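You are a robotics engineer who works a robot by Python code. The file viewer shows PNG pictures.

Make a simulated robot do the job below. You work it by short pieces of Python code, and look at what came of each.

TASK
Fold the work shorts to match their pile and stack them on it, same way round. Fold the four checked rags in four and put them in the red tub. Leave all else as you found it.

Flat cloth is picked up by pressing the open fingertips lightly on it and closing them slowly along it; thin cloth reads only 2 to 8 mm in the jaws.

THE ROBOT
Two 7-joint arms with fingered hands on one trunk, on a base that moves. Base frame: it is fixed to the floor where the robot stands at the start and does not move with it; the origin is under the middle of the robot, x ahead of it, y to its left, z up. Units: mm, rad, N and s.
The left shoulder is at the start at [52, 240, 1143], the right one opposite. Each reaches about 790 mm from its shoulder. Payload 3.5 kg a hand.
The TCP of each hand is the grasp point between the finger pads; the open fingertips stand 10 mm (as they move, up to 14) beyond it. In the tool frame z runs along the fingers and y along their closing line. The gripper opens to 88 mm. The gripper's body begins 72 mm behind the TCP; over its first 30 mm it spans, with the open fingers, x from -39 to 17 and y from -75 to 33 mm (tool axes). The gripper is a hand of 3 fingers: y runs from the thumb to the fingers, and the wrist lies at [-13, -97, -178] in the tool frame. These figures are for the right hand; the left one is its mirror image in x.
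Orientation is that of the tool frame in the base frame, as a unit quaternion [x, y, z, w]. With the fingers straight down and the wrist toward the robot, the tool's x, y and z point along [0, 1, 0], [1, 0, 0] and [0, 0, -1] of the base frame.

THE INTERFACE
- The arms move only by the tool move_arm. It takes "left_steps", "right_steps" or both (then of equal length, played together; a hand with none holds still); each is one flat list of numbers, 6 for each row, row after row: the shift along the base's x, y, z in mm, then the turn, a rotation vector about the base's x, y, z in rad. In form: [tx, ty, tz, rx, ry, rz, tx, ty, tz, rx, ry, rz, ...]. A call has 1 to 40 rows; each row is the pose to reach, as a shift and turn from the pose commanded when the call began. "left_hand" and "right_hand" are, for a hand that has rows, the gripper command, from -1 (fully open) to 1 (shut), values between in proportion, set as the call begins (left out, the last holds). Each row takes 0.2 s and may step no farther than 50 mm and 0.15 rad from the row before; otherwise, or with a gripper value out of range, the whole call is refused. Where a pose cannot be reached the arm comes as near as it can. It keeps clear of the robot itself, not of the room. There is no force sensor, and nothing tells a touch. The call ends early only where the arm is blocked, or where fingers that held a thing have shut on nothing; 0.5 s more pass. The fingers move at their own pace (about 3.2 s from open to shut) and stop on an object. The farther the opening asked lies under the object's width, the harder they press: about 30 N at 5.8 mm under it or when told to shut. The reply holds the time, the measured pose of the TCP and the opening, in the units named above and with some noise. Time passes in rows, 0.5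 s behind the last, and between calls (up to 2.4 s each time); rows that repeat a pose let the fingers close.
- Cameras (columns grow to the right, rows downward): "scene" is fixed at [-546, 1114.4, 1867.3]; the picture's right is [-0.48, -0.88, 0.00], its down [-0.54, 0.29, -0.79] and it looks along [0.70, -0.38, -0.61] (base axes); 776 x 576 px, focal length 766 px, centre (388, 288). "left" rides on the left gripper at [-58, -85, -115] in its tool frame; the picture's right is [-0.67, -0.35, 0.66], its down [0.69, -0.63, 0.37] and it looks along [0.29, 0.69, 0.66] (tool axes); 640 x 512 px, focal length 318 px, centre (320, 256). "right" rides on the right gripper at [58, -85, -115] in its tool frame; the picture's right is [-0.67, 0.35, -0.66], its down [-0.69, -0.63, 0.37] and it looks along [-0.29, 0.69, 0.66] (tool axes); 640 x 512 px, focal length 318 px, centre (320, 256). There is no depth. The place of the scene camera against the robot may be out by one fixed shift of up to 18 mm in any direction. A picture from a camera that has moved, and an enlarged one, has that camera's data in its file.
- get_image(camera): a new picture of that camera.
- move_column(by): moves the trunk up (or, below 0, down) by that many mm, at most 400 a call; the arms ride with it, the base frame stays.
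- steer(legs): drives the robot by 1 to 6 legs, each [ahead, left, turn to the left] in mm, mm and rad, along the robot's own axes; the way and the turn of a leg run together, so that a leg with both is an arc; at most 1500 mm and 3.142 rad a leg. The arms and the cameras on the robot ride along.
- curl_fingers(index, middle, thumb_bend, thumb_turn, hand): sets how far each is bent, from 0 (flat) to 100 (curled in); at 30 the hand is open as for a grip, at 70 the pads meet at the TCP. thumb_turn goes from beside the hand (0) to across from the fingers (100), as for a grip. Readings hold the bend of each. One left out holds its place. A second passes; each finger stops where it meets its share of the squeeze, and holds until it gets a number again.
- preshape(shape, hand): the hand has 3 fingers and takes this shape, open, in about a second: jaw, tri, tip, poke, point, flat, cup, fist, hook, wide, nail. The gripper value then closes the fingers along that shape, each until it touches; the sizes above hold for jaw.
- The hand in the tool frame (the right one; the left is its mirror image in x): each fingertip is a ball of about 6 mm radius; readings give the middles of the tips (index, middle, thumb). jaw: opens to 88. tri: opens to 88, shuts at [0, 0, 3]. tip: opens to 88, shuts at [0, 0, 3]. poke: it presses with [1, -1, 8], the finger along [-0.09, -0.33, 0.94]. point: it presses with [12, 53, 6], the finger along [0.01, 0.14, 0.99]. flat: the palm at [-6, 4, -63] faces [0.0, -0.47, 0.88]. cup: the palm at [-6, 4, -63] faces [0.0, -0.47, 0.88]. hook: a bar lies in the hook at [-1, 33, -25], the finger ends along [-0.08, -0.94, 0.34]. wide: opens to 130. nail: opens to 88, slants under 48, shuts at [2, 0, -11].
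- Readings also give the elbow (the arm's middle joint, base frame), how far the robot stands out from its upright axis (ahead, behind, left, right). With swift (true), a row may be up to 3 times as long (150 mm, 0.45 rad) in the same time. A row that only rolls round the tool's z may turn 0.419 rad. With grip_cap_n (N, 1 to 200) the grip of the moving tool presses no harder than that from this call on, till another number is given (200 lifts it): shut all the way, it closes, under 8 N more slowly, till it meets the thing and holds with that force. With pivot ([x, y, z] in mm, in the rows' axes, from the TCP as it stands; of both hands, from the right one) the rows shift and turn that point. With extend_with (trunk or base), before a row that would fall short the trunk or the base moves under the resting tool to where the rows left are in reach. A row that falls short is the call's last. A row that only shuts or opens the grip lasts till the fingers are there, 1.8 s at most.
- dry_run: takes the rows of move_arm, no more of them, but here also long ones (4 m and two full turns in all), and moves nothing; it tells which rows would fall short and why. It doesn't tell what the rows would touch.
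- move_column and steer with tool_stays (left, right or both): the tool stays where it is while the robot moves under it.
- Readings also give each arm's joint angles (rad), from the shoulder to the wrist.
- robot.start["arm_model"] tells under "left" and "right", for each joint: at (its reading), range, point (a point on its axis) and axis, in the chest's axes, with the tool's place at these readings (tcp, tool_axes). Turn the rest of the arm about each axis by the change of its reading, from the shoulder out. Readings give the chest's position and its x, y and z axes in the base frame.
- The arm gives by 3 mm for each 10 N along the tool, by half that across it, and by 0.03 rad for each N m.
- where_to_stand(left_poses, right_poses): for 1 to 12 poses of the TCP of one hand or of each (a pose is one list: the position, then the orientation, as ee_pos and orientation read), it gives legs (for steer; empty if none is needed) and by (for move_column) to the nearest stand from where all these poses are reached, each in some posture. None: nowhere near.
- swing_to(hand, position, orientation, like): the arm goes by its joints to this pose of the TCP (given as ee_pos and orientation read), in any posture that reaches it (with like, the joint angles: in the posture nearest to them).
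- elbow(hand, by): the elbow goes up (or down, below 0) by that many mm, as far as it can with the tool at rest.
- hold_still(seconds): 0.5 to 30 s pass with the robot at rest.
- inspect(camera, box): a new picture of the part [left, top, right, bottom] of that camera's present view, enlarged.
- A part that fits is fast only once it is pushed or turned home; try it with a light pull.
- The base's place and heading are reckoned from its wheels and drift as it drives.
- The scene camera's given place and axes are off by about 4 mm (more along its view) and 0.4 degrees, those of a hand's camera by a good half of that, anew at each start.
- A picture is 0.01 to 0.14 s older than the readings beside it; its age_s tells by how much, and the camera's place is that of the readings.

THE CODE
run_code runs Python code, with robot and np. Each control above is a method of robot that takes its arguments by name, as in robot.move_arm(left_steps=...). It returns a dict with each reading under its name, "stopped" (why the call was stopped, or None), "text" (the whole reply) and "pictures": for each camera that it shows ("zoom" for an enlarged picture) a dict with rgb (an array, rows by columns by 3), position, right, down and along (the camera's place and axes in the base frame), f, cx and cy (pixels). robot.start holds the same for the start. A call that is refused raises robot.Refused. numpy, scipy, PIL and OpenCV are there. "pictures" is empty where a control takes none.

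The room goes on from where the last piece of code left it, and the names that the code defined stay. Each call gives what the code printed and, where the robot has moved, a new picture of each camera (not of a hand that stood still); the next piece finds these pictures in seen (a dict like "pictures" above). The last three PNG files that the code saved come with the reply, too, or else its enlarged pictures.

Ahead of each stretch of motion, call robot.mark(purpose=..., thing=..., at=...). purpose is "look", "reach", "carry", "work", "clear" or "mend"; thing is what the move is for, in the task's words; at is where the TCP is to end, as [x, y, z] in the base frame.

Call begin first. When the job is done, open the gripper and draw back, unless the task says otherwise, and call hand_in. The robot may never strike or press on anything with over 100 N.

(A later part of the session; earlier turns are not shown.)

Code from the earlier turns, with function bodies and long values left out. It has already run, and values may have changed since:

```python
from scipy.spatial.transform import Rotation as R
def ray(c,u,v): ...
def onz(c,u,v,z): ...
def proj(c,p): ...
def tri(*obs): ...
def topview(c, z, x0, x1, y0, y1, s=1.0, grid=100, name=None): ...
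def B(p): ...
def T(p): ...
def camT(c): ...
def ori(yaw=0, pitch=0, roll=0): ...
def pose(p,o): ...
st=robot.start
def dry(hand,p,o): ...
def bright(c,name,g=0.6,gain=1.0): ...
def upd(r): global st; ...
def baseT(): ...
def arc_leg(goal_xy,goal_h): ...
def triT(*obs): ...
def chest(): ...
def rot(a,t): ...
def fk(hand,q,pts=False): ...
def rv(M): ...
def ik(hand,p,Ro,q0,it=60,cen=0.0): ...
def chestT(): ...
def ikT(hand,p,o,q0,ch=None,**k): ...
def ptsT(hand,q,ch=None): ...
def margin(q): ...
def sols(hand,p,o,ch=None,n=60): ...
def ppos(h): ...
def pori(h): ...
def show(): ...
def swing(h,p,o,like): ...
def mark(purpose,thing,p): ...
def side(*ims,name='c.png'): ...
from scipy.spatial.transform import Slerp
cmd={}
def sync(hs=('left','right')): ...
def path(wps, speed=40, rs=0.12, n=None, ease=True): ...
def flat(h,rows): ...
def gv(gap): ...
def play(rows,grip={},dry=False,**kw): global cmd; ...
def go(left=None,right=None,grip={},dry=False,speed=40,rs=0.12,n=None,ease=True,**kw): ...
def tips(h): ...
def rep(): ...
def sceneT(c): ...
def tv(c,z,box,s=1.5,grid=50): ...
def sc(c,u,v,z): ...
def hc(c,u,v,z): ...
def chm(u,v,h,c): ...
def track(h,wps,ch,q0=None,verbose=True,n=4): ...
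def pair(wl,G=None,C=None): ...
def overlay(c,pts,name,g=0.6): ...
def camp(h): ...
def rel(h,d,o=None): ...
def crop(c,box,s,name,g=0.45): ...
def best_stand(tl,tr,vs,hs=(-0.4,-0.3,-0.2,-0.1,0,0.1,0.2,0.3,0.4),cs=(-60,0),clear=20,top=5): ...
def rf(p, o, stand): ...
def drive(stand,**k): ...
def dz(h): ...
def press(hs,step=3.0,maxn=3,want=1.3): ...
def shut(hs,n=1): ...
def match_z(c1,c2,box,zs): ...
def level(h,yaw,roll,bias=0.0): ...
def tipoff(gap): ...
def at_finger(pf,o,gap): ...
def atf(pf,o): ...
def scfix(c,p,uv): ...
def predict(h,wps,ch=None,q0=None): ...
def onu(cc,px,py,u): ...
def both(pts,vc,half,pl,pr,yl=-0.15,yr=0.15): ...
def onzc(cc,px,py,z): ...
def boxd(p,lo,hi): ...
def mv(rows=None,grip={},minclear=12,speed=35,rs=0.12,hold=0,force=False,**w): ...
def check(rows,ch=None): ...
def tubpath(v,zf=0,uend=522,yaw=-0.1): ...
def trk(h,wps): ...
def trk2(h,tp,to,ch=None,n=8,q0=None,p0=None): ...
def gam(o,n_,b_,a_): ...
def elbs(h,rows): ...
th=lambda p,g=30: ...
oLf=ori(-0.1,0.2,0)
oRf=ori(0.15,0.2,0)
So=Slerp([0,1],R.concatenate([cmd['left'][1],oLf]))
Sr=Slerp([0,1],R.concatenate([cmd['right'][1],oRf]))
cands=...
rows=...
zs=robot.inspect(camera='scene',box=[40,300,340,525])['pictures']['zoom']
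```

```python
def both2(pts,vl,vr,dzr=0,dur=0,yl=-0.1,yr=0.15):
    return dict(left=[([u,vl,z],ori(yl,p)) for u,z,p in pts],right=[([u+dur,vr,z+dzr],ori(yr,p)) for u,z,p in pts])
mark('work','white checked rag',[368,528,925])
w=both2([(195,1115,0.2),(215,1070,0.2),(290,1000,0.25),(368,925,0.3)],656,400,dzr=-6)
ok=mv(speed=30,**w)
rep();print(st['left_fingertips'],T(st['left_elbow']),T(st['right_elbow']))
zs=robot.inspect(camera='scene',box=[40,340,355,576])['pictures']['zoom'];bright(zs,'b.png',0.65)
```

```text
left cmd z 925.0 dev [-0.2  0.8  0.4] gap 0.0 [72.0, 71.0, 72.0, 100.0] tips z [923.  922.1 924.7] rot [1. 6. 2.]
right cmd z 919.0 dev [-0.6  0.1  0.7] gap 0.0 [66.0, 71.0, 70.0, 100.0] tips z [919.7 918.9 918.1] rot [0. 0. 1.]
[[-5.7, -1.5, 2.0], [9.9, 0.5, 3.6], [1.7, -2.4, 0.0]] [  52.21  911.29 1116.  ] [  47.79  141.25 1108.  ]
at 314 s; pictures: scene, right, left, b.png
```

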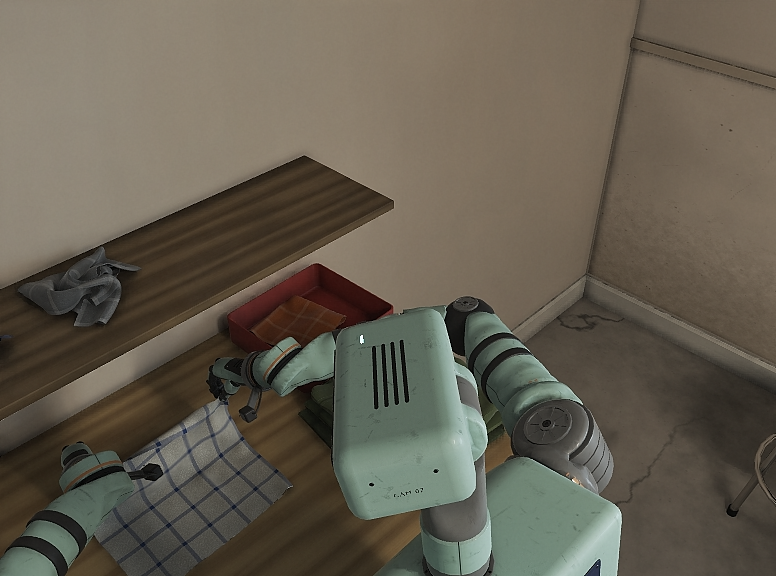

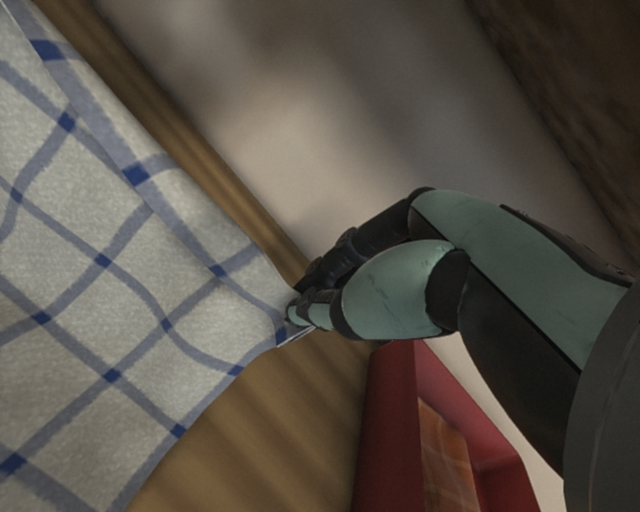

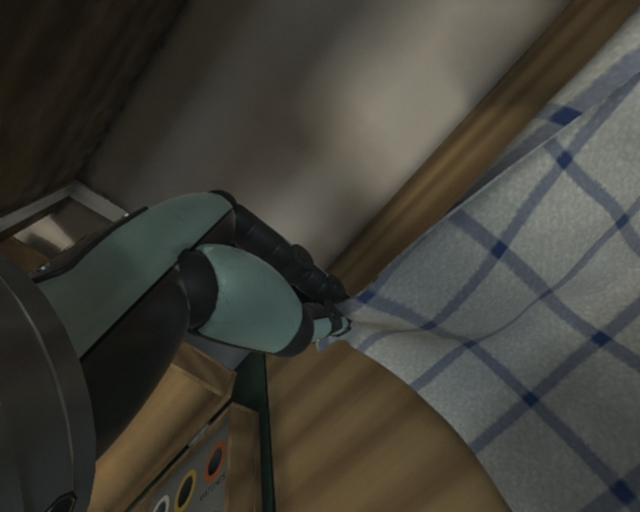

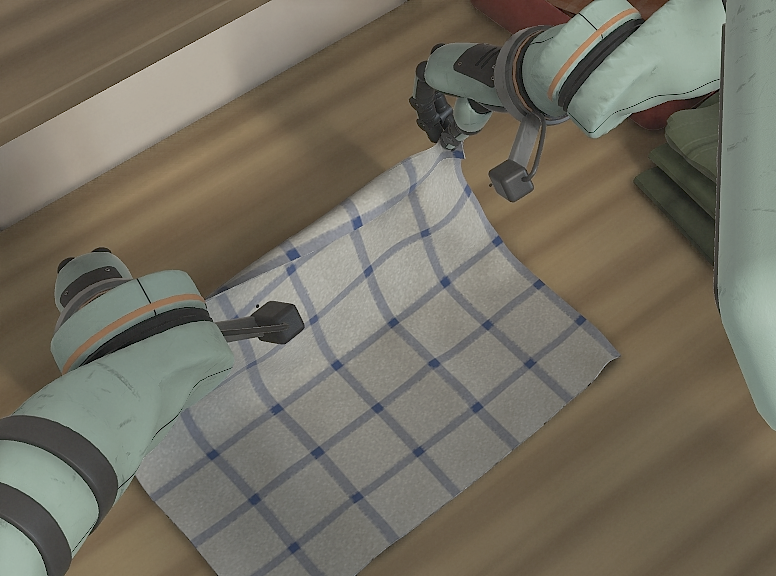

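```python
cc,e=scfix(zs,tips('right')[2],(447,143));print(e)
def tvc(cc,z,box,s=2,grid=50):return topview(cc,z,*box,s,grid=grid)
tvc(cc,804,(120,450,320,730),2).save('a.png')
side(tv(seen['left'],804,(120,450,500,730),2),tv(seen['right'],804,(120,450,320,550),2),name='b.png')
print(onz(cc,620,355,808).round(1),onz(cc,357,575,804).round(1),onz(cc,218,575,804).round(1))
```

```text
[ -0.11 -13.16   6.13]
[212.1 383.4 808. ] [198.8 607.5 804. ] [260.6 669.7 804. ]
at 314 s; pictures: a.png, b.png
```

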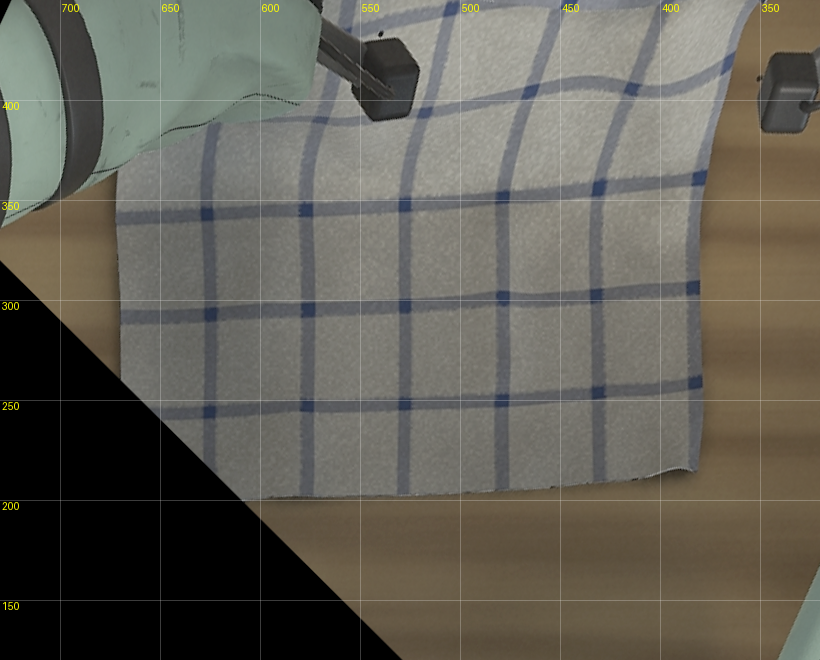

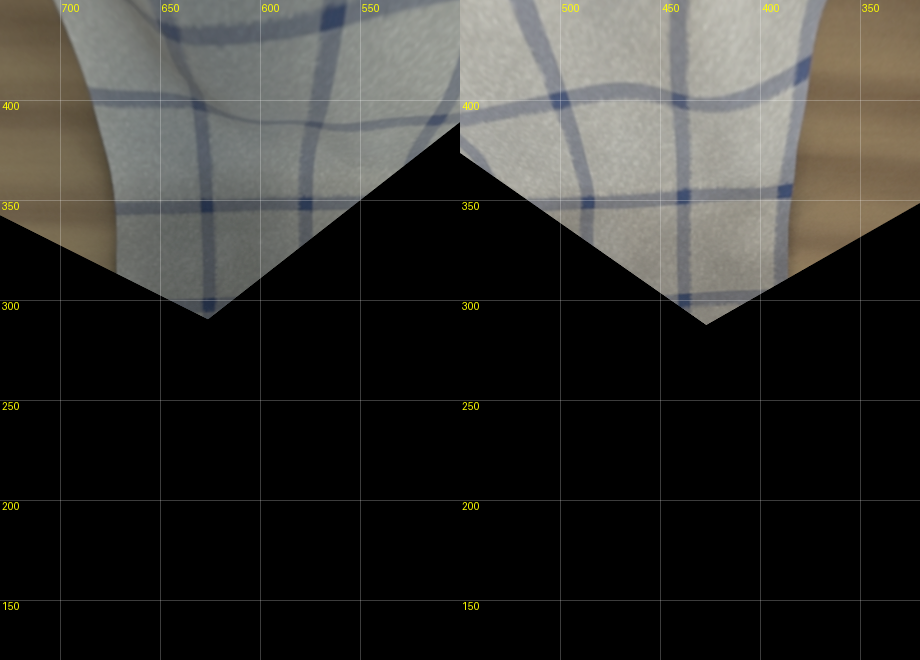

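```python
mark('work','white checked rag',[228,528,820])
w=both2([(320,922,0.25),(262,888,0.15),(226,852,0.1)],655,401,dzr=0,dur=4)
ok=mv(speed=28,**w)
rep();print(st['left_fingertips'],T(st['left_elbow']),T(st['right_elbow']))
zs=robot.inspect(camera='scene',box=[60,370,340,576])['pictures']['zoom'];bright(zs,'b.png',0.65)
```

```text
left cmd z 852.0 dev [-0.1  0.4  1.2] gap 0.0 [71.0, 71.0, 72.0, 100.0] tips z [851.7 848.5 853. ] rot [2. 0. 3.]
right cmd z 852.0 dev [-1.1 -0.2  0.4] gap 0.0 [65.0, 71.0, 70.0, 100.0] tips z [850.2 850.4 850.6] rot [ 4. -2. -0.]
[[-5.4, -0.9, 1.4], [10.1, -0.4, 4.7], [1.7, -2.4, 0.0]] [  23.48  944.75 1090.  ] [  18.96  107.   1084.  ]
at 316 s; pictures: scene, right, left, b.png
```

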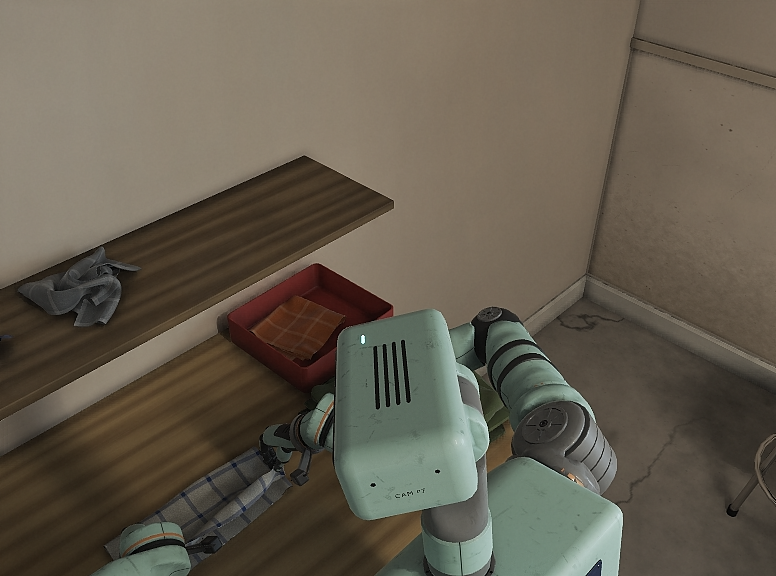

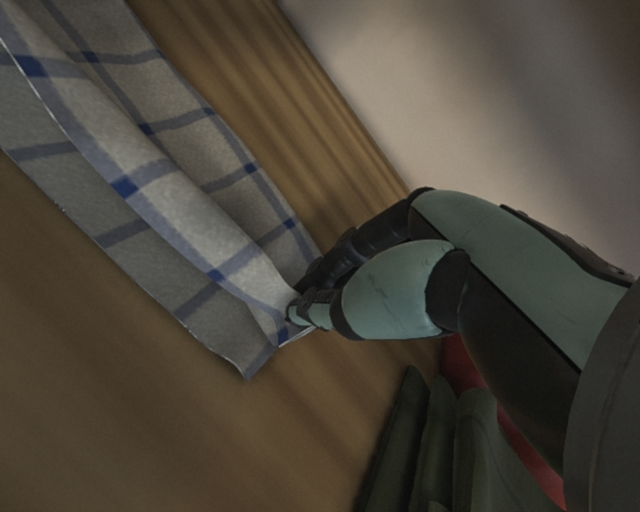

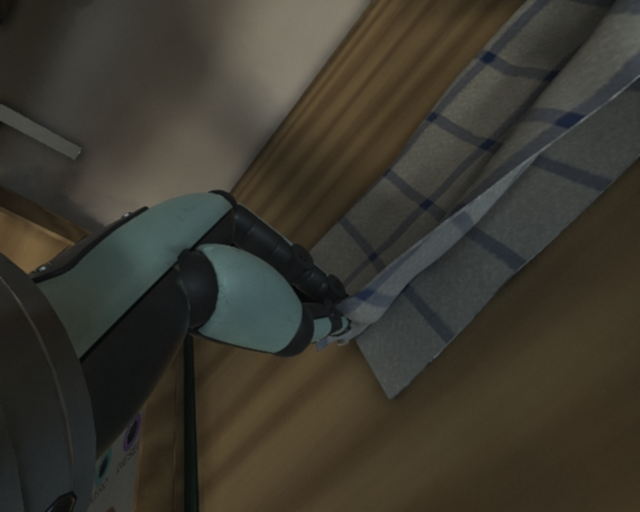

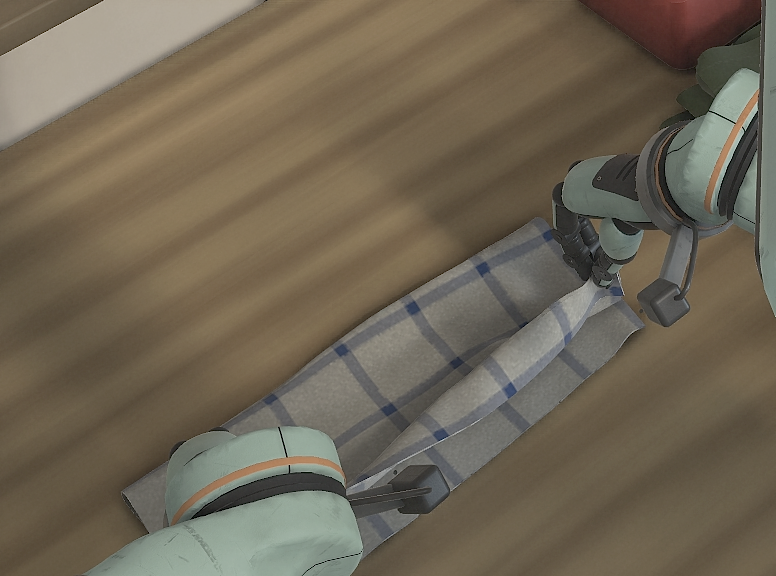

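```python
cc,e=scfix(zs,tips('right')[2],(601,280));print(e)
tvc(cc,808,(150,400,350,710),2.5).save('a.png')
side(tv(seen['left'],806,(150,400,500,710),2.5),tv(seen['right'],806,(150,400,350,560),2.5),name='b.png')
cr=camT(seen['right']);cl=camT(seen['left'])
print('e2',tri((cr,124,186),(cc,509,390)),'e1',tri((cr,216,274),(cc,568,337)),'e3',tri((cr,30,66),(cc,440,436)),tri((cl,569,120),(cc,440,436)))
print('mid stripe',tri((cr,250,168),(cc,411,306)),tri((cr,209,111),(cc,341,350)),tri((cl,486,58),(cc,341,350)))
print('stripe2',tri((cr,146,129),(cc,455,365)),tri((cr,88,56),(cc,388,410)))
```

```text
[  1.37 -10.39   5.58]
e2 (array([203.6, 489.7, 850.5]), [0.5, 0.5]) e1 (array([208.3, 443.4, 851.1]), [1.2, 1.2]) e3 (array([203.8, 536.9, 854.7]), [0.2, 0.2]) (array([209.1, 535.1, 848.5]), [1.1, 1.1])
mid stripe (array([317.3, 485.1, 818. ]), [1.7, 1.7]) (array([320.5, 533.1, 818.1]), [0.6, 0.6]) (array([265.9, 537.2, 869.1]), [18.3, 18.3])
stripe2 (array([229.7, 506. , 857.6]), [4.7, 4.7]) (array([238. , 547.6, 849.6]), [3.5, 3.5])
at 316 s; pictures: a.png, b.png
```

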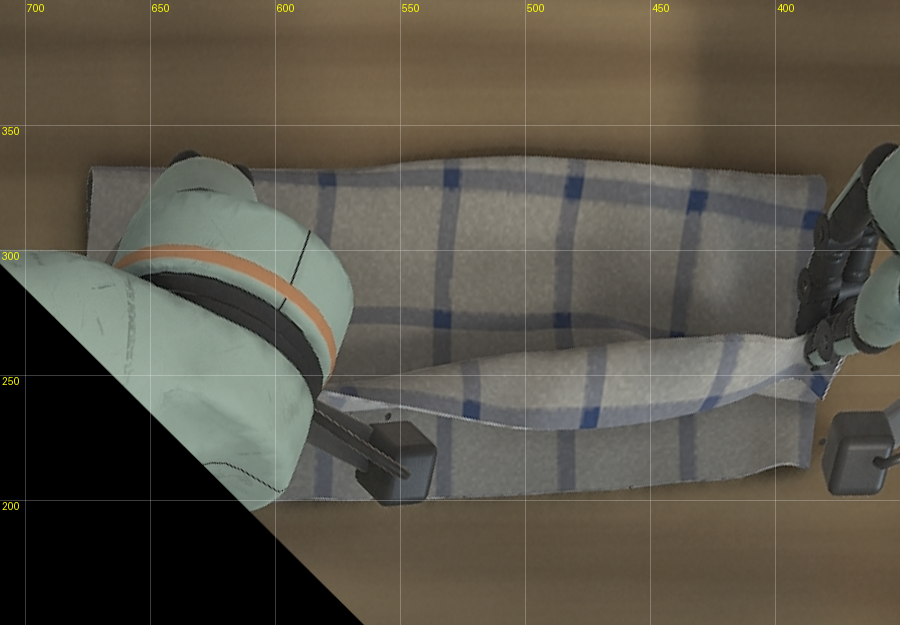

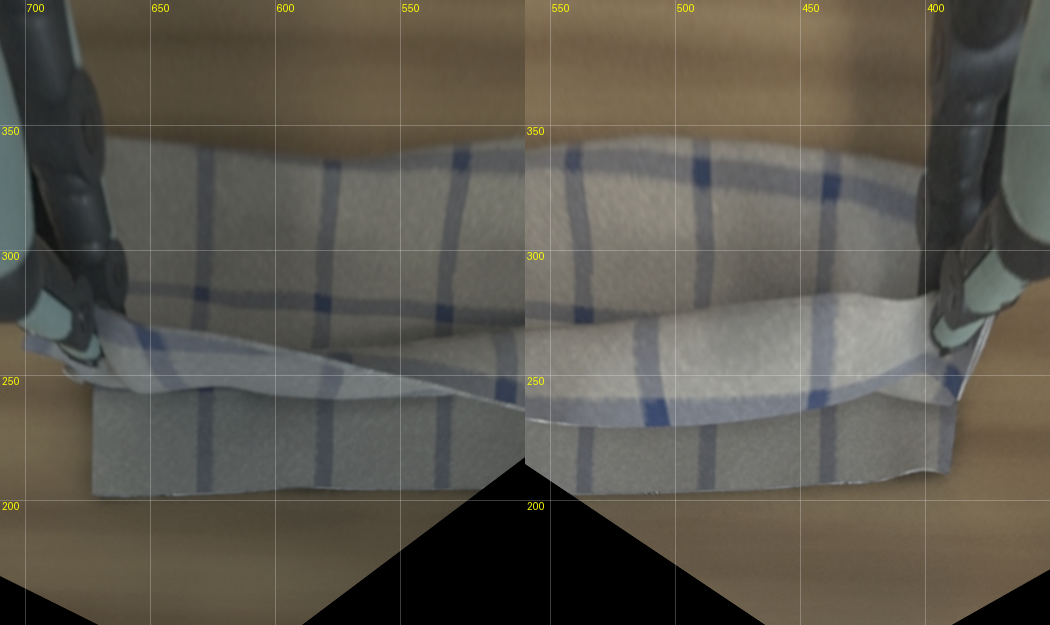

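```python
ok=mv(left=[([233,656,836],ori(-0.1,0.25)),([234,656,820],ori(-0.1,0.35))],right=[([241,401,836],ori(0.1,0.2)),([244,401,821],ori(0.05,0.25))],speed=12)
rep();print(st['left_fingertips'],T(st['left_elbow']),T(st['right_elbow']))
zs=robot.inspect(camera='scene',box=[60,370,340,576])['pictures']['zoom'];bright(zs,'c.png',0.65)
cc,e=scfix(zs,tips('right')[2],(601,280))
cc=sceneT(zs);cc['position']=cc['position']+[1.4,-10.4,5.6]
tvc(cc,808,(150,400,350,710),2.5).save('a.png')
a=robot.get_image(camera='left')['pictures']['left'];b=robot.get_image(camera='right')['pictures']['right']
side(tv(a,808,(150,400,500,710),2.5),tv(b,808,(150,400,350,560),2.5),name='b.png')
```

```text
left cmd z 820.0 dev [-0.7  0.9  1.7] gap 0.0 [72.0, 71.0, 72.0, 100.0] tips z [820.1 817.1 820.9] rot [-1.  2.  2.]
right cmd z 821.0 dev [-1.1 -0.   1.6] gap 0.0 [66.0, 71.0, 70.0, 100.0] tips z [822.1 821.5 821. ] rot [-2. -3.  0.]
[[-5.4, -0.9, 1.4], [10.1, -0.4, 4.7], [1.7, -2.4, 0.0]] [   5.65  947.91 1046.  ] [  11.9   118.45 1042.  ]
at 317 s; pictures: scene, right, left, c.png, a.png, b.png
```

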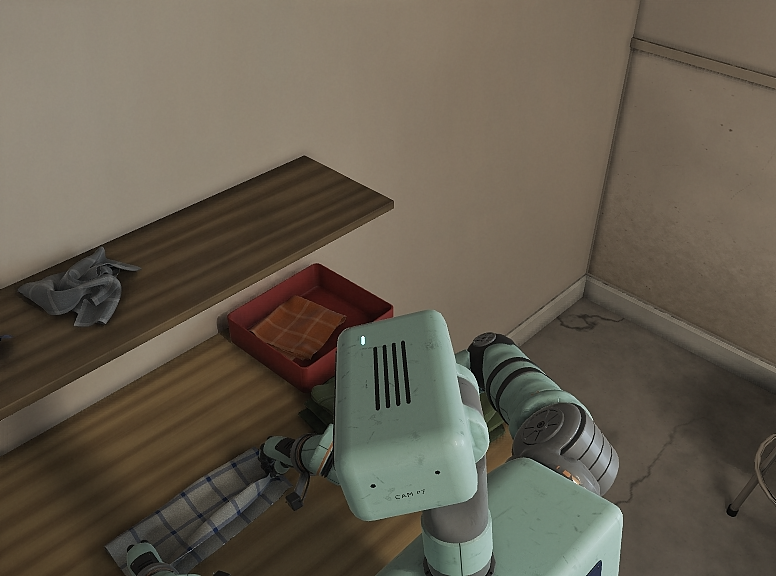

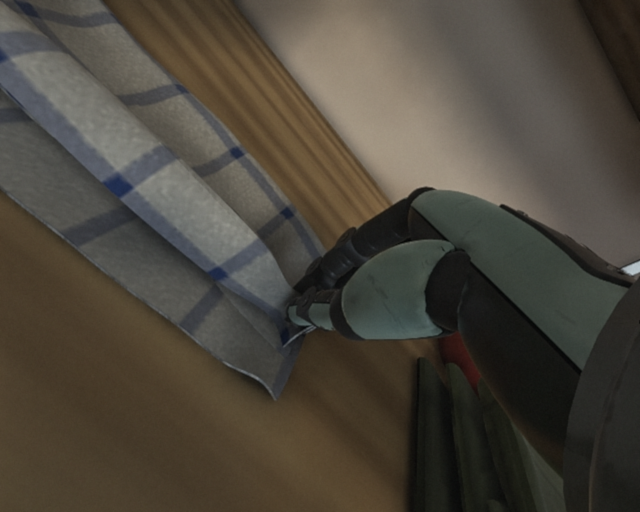

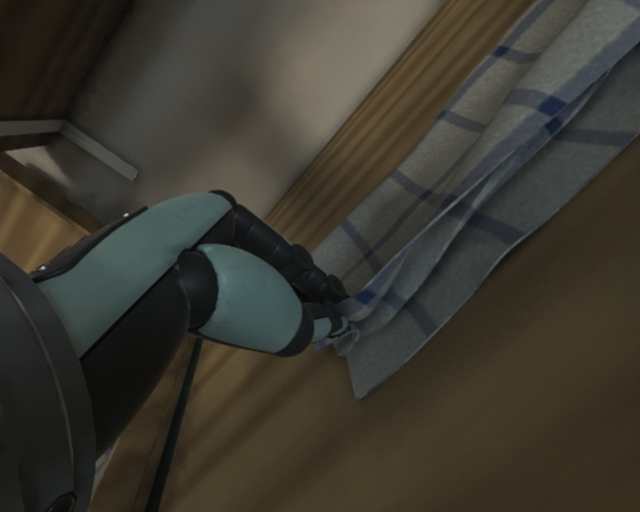

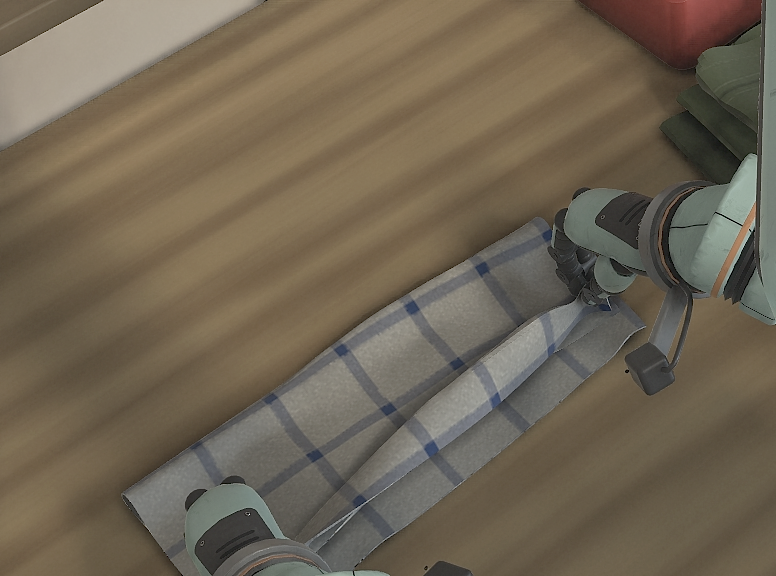

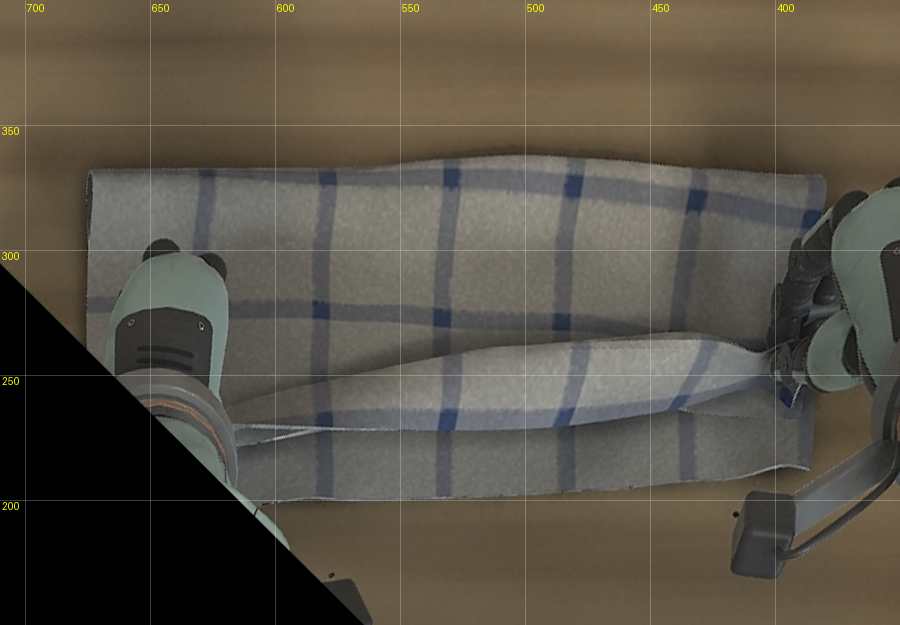

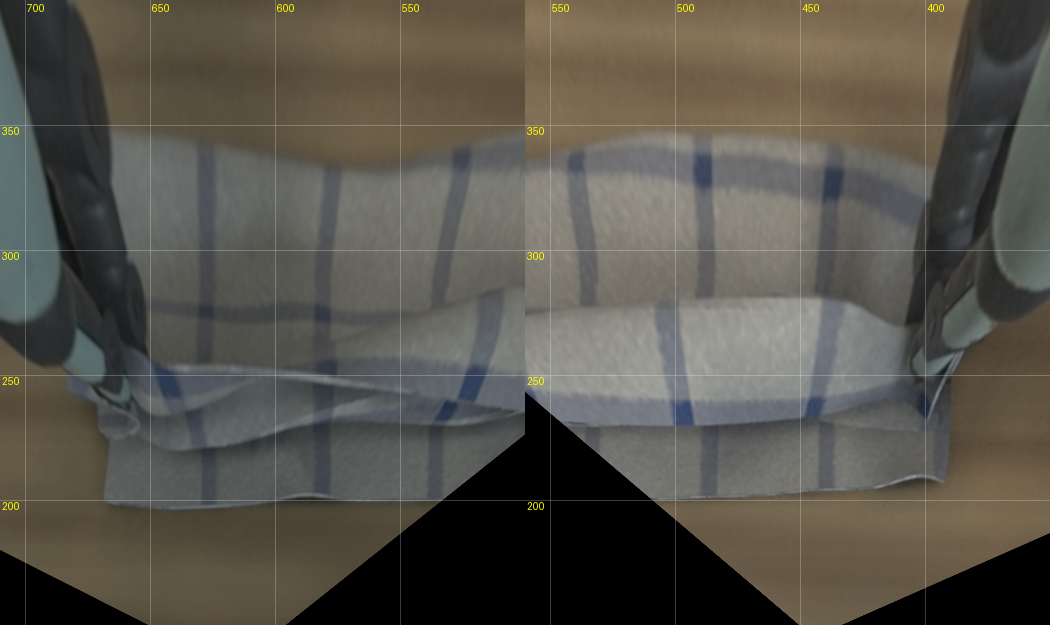

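```python
mark('mend','white checked rag',[250,528,852])
L=[(238,860,.25),(285,905,.25),(368,924,.3),(322,911,.25),(281,882,.2),(252,852,.2)]
Rr=[(246,855,.2),(292,893,.2),(372,908,.3),(332,896,.25),(297,873,.2),(272,850,.15)]
ok=mv(left=[([u,656,z],ori(-0.1,p)) for u,z,p in L],right=[([u,401,z],ori(0.1,p)) for u,z,p in Rr],speed=26)
rep();print(st['left_fingertips'])
def look3(z=808,box=(150,400,350,710)):
    global zs,cc,a,b
    zs=robot.inspect(camera='scene',box=[60,370,340,576])['pictures']['zoom'];bright(zs,'c.png',0.65)
    cc=sceneT(zs);cc['position']=cc['position']+[1.4,-10.4,5.6]
    tvc(cc,z,box,2.5).save('a.png')
    a=robot.get_image(camera='left')['pictures']['left'];b=robot.get_image(camera='right')['pictures']['right']
    side(tv(a,z,(box[0],box[1],500,box[3]),2.5),tv(b,z,(box[0],box[1],box[2],560),2.5),name='b.png')
look3()
```

```text
left cmd z 852.0 dev [-0.5  0.5  0.7] gap 0.0 [71.0, 71.0, 72.0, 100.0] tips z [851.2 848.  852.2] rot [-1. -1.  3.]
right cmd z 850.0 dev [-0.6 -0.5  0.4] gap 0.0 [65.0, 71.0, 70.0, 100.0] tips z [848.8 848.7 848.6] rot [ 4. -2. -3.]
[[-5.4, -0.9, 1.4], [10.1, -0.4, 4.7], [1.7, -2.4, 0.0]]
at 320 s; pictures: scene, right, left, c.png, a.png, b.png
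```

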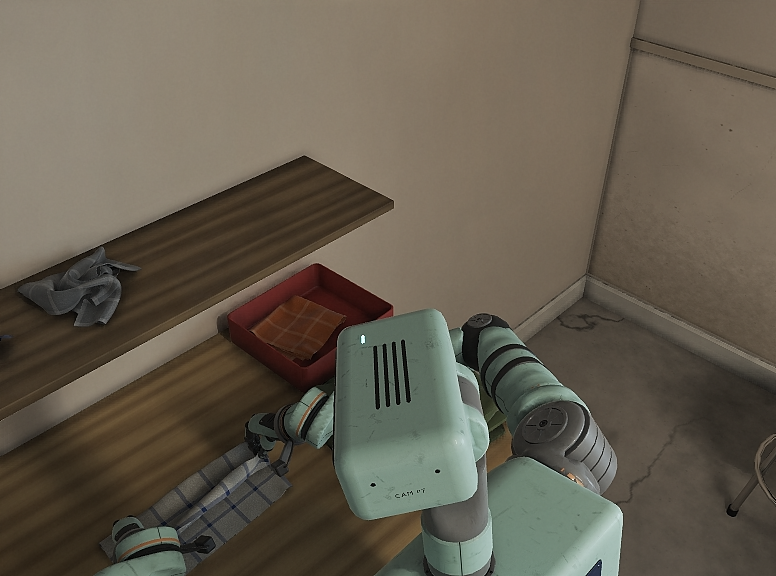

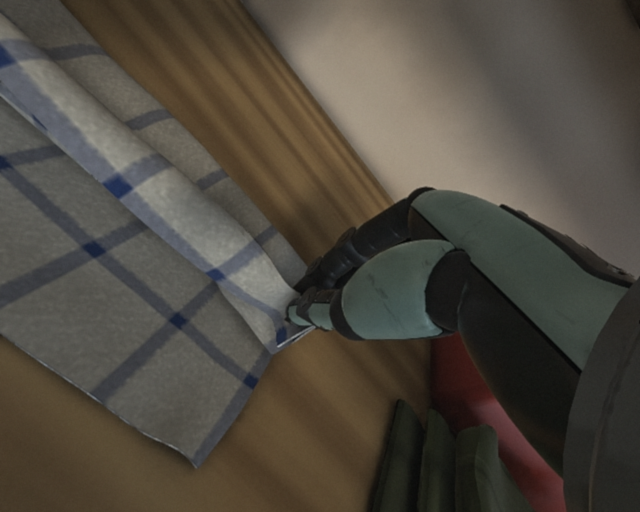

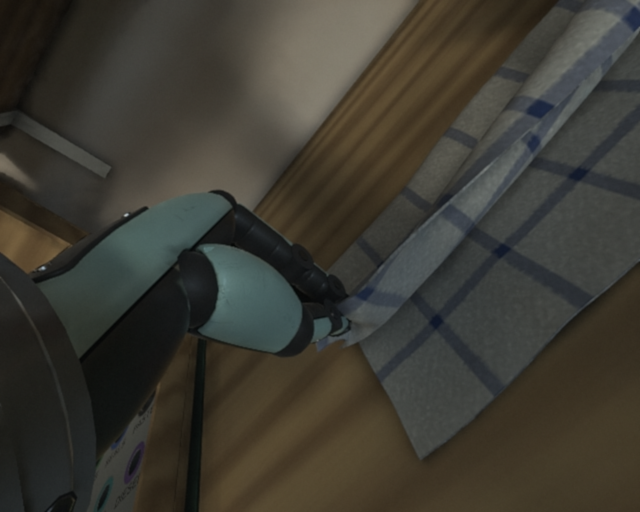

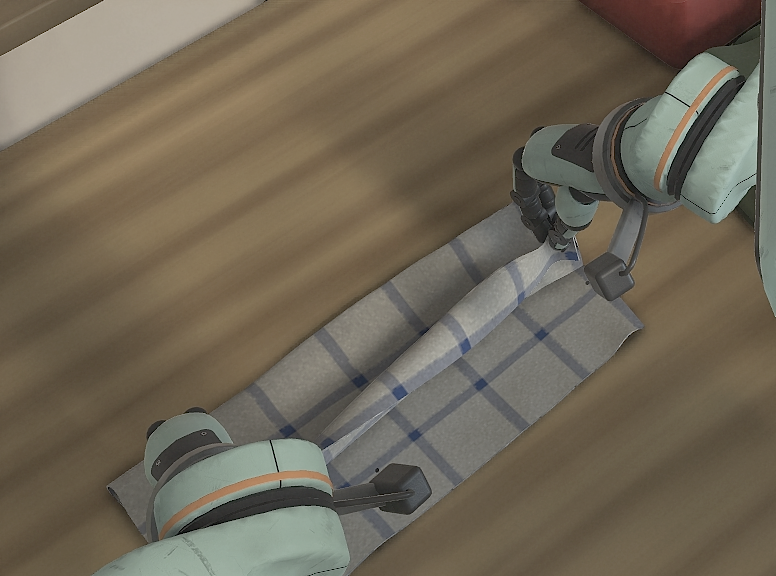

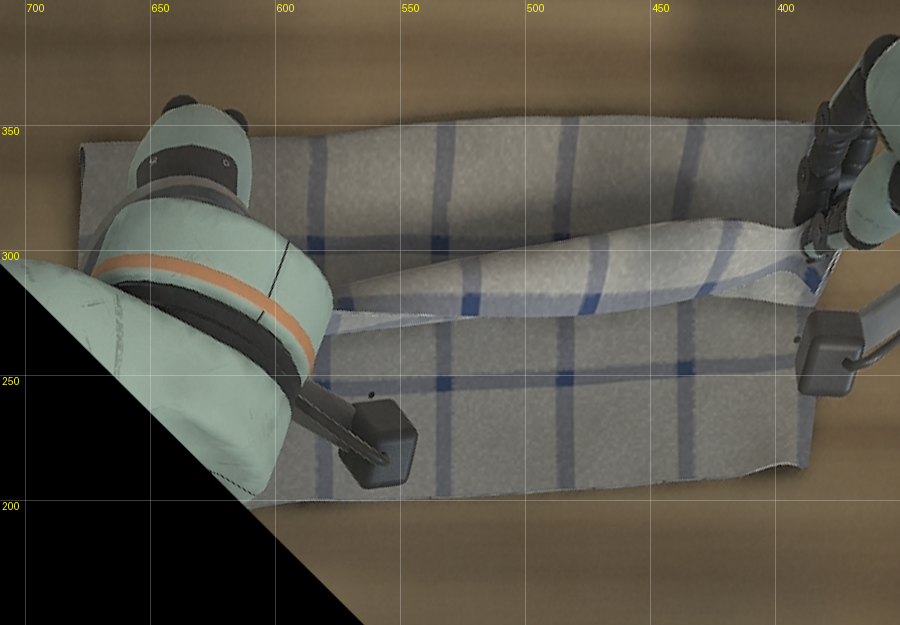

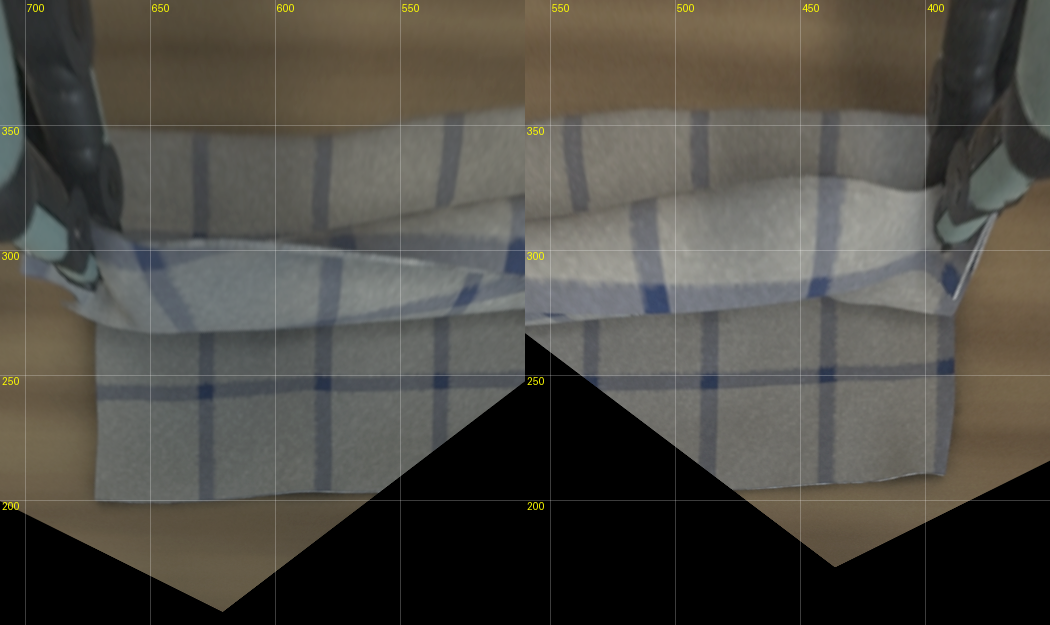

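```python
mark('work','white checked rag',[228,528,821])
ok=mv(left=[([235,656,838],ori(-0.1,.25)),([219,656,821],ori(-0.1,.4))],right=[([253,401,837],ori(0.08,.15)),([236,401,821],ori(0.05,.2))],speed=14)
rep();look3()
```

```text
left cmd z 821.0 dev [-0.1  0.7  0.8] gap 0.0 [72.0, 71.0, 72.0, 100.0] tips z [820.1 817.3 820.9] rot [3. 2. 2.]
right cmd z 821.0 dev [-0.6 -0.9  1.5] gap 0.0 [65.0, 71.0, 70.0, 100.0] tips z [821.4 821.1 820.8] rot [-0.  3. -0.]
at 322 s; pictures: scene, right, left, c.png, a.png, b.png
```

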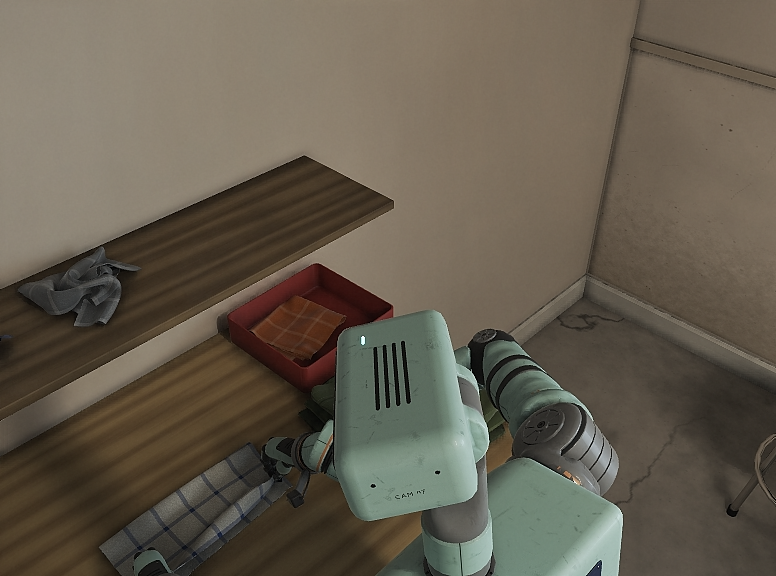

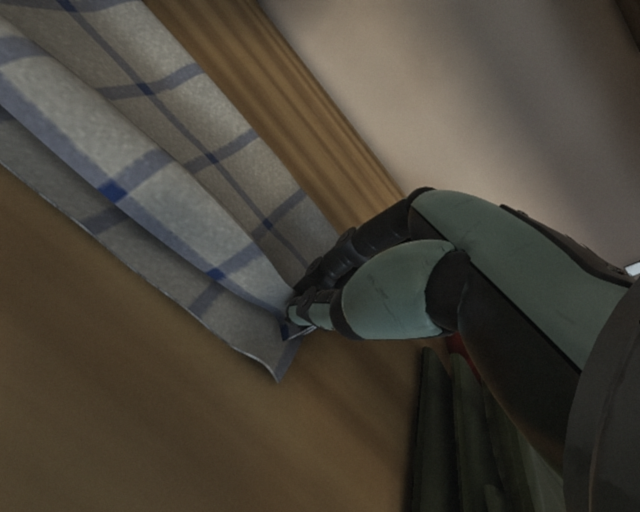

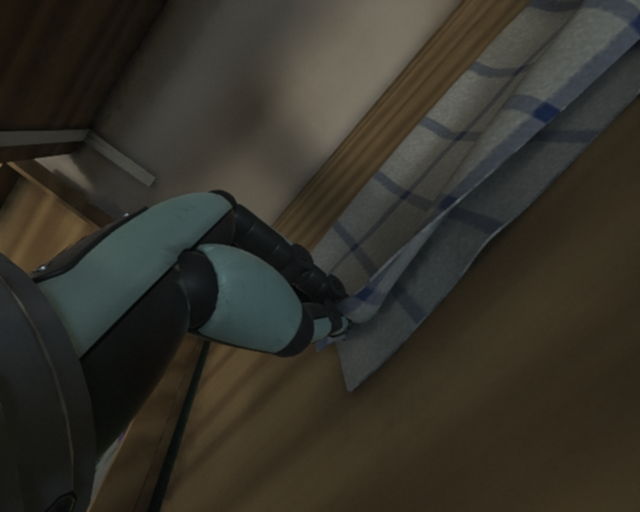

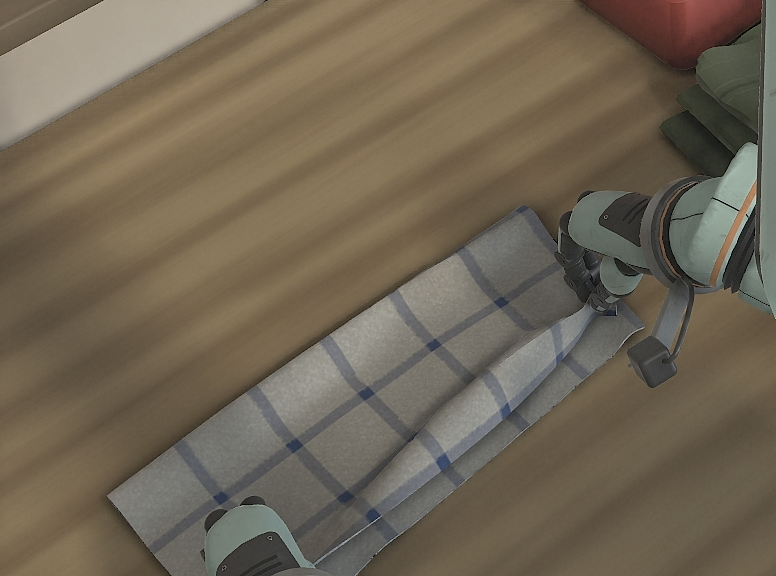

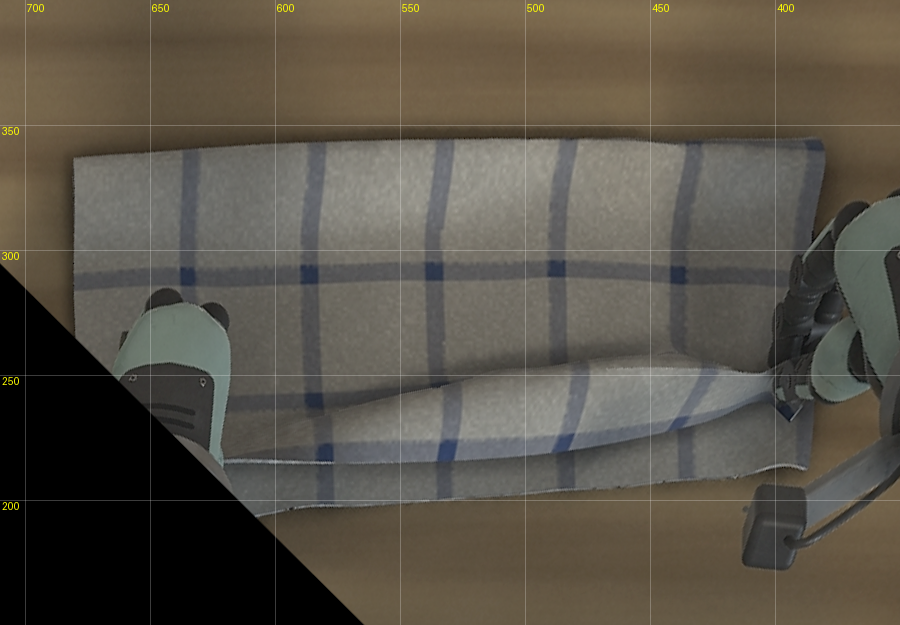

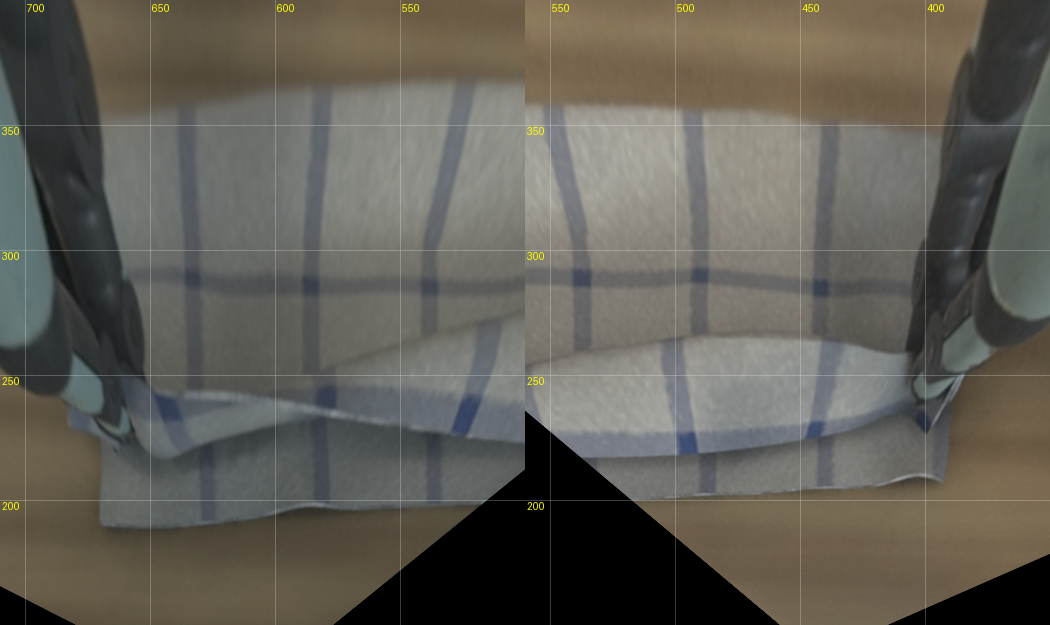

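```python
mark('clear','white checked rag',[215,410,870])
ok=mv(left=[([212,660,845],ori(-0.1,.35)),([195,675,885],ori(-0.1,.25))],right=[([233,398,845],ori(0.05,.2)),([235,410,880],ori(0.3,.15))],grip={'left':gv(28),'right':gv(34)},hold=5,speed=22)
rep();look3()
```

```text
left cmd z 885.0 dev [-0.5  0.5  0.7] gap 29.4 [57.0, 58.0, 57.0, 100.0] tips z [887.3 887.6 878.5] rot [-2.  1.  1.]
right cmd z 880.0 dev [-0.8 -0.4  1. ] gap 34.2 [55.0, 54.0, 56.0, 100.0] tips z [881.6 881.9 874.2] rot [ 3. -2.  1.]
at 325 s; pictures: scene, right, left, c.png, a.png, b.png
```

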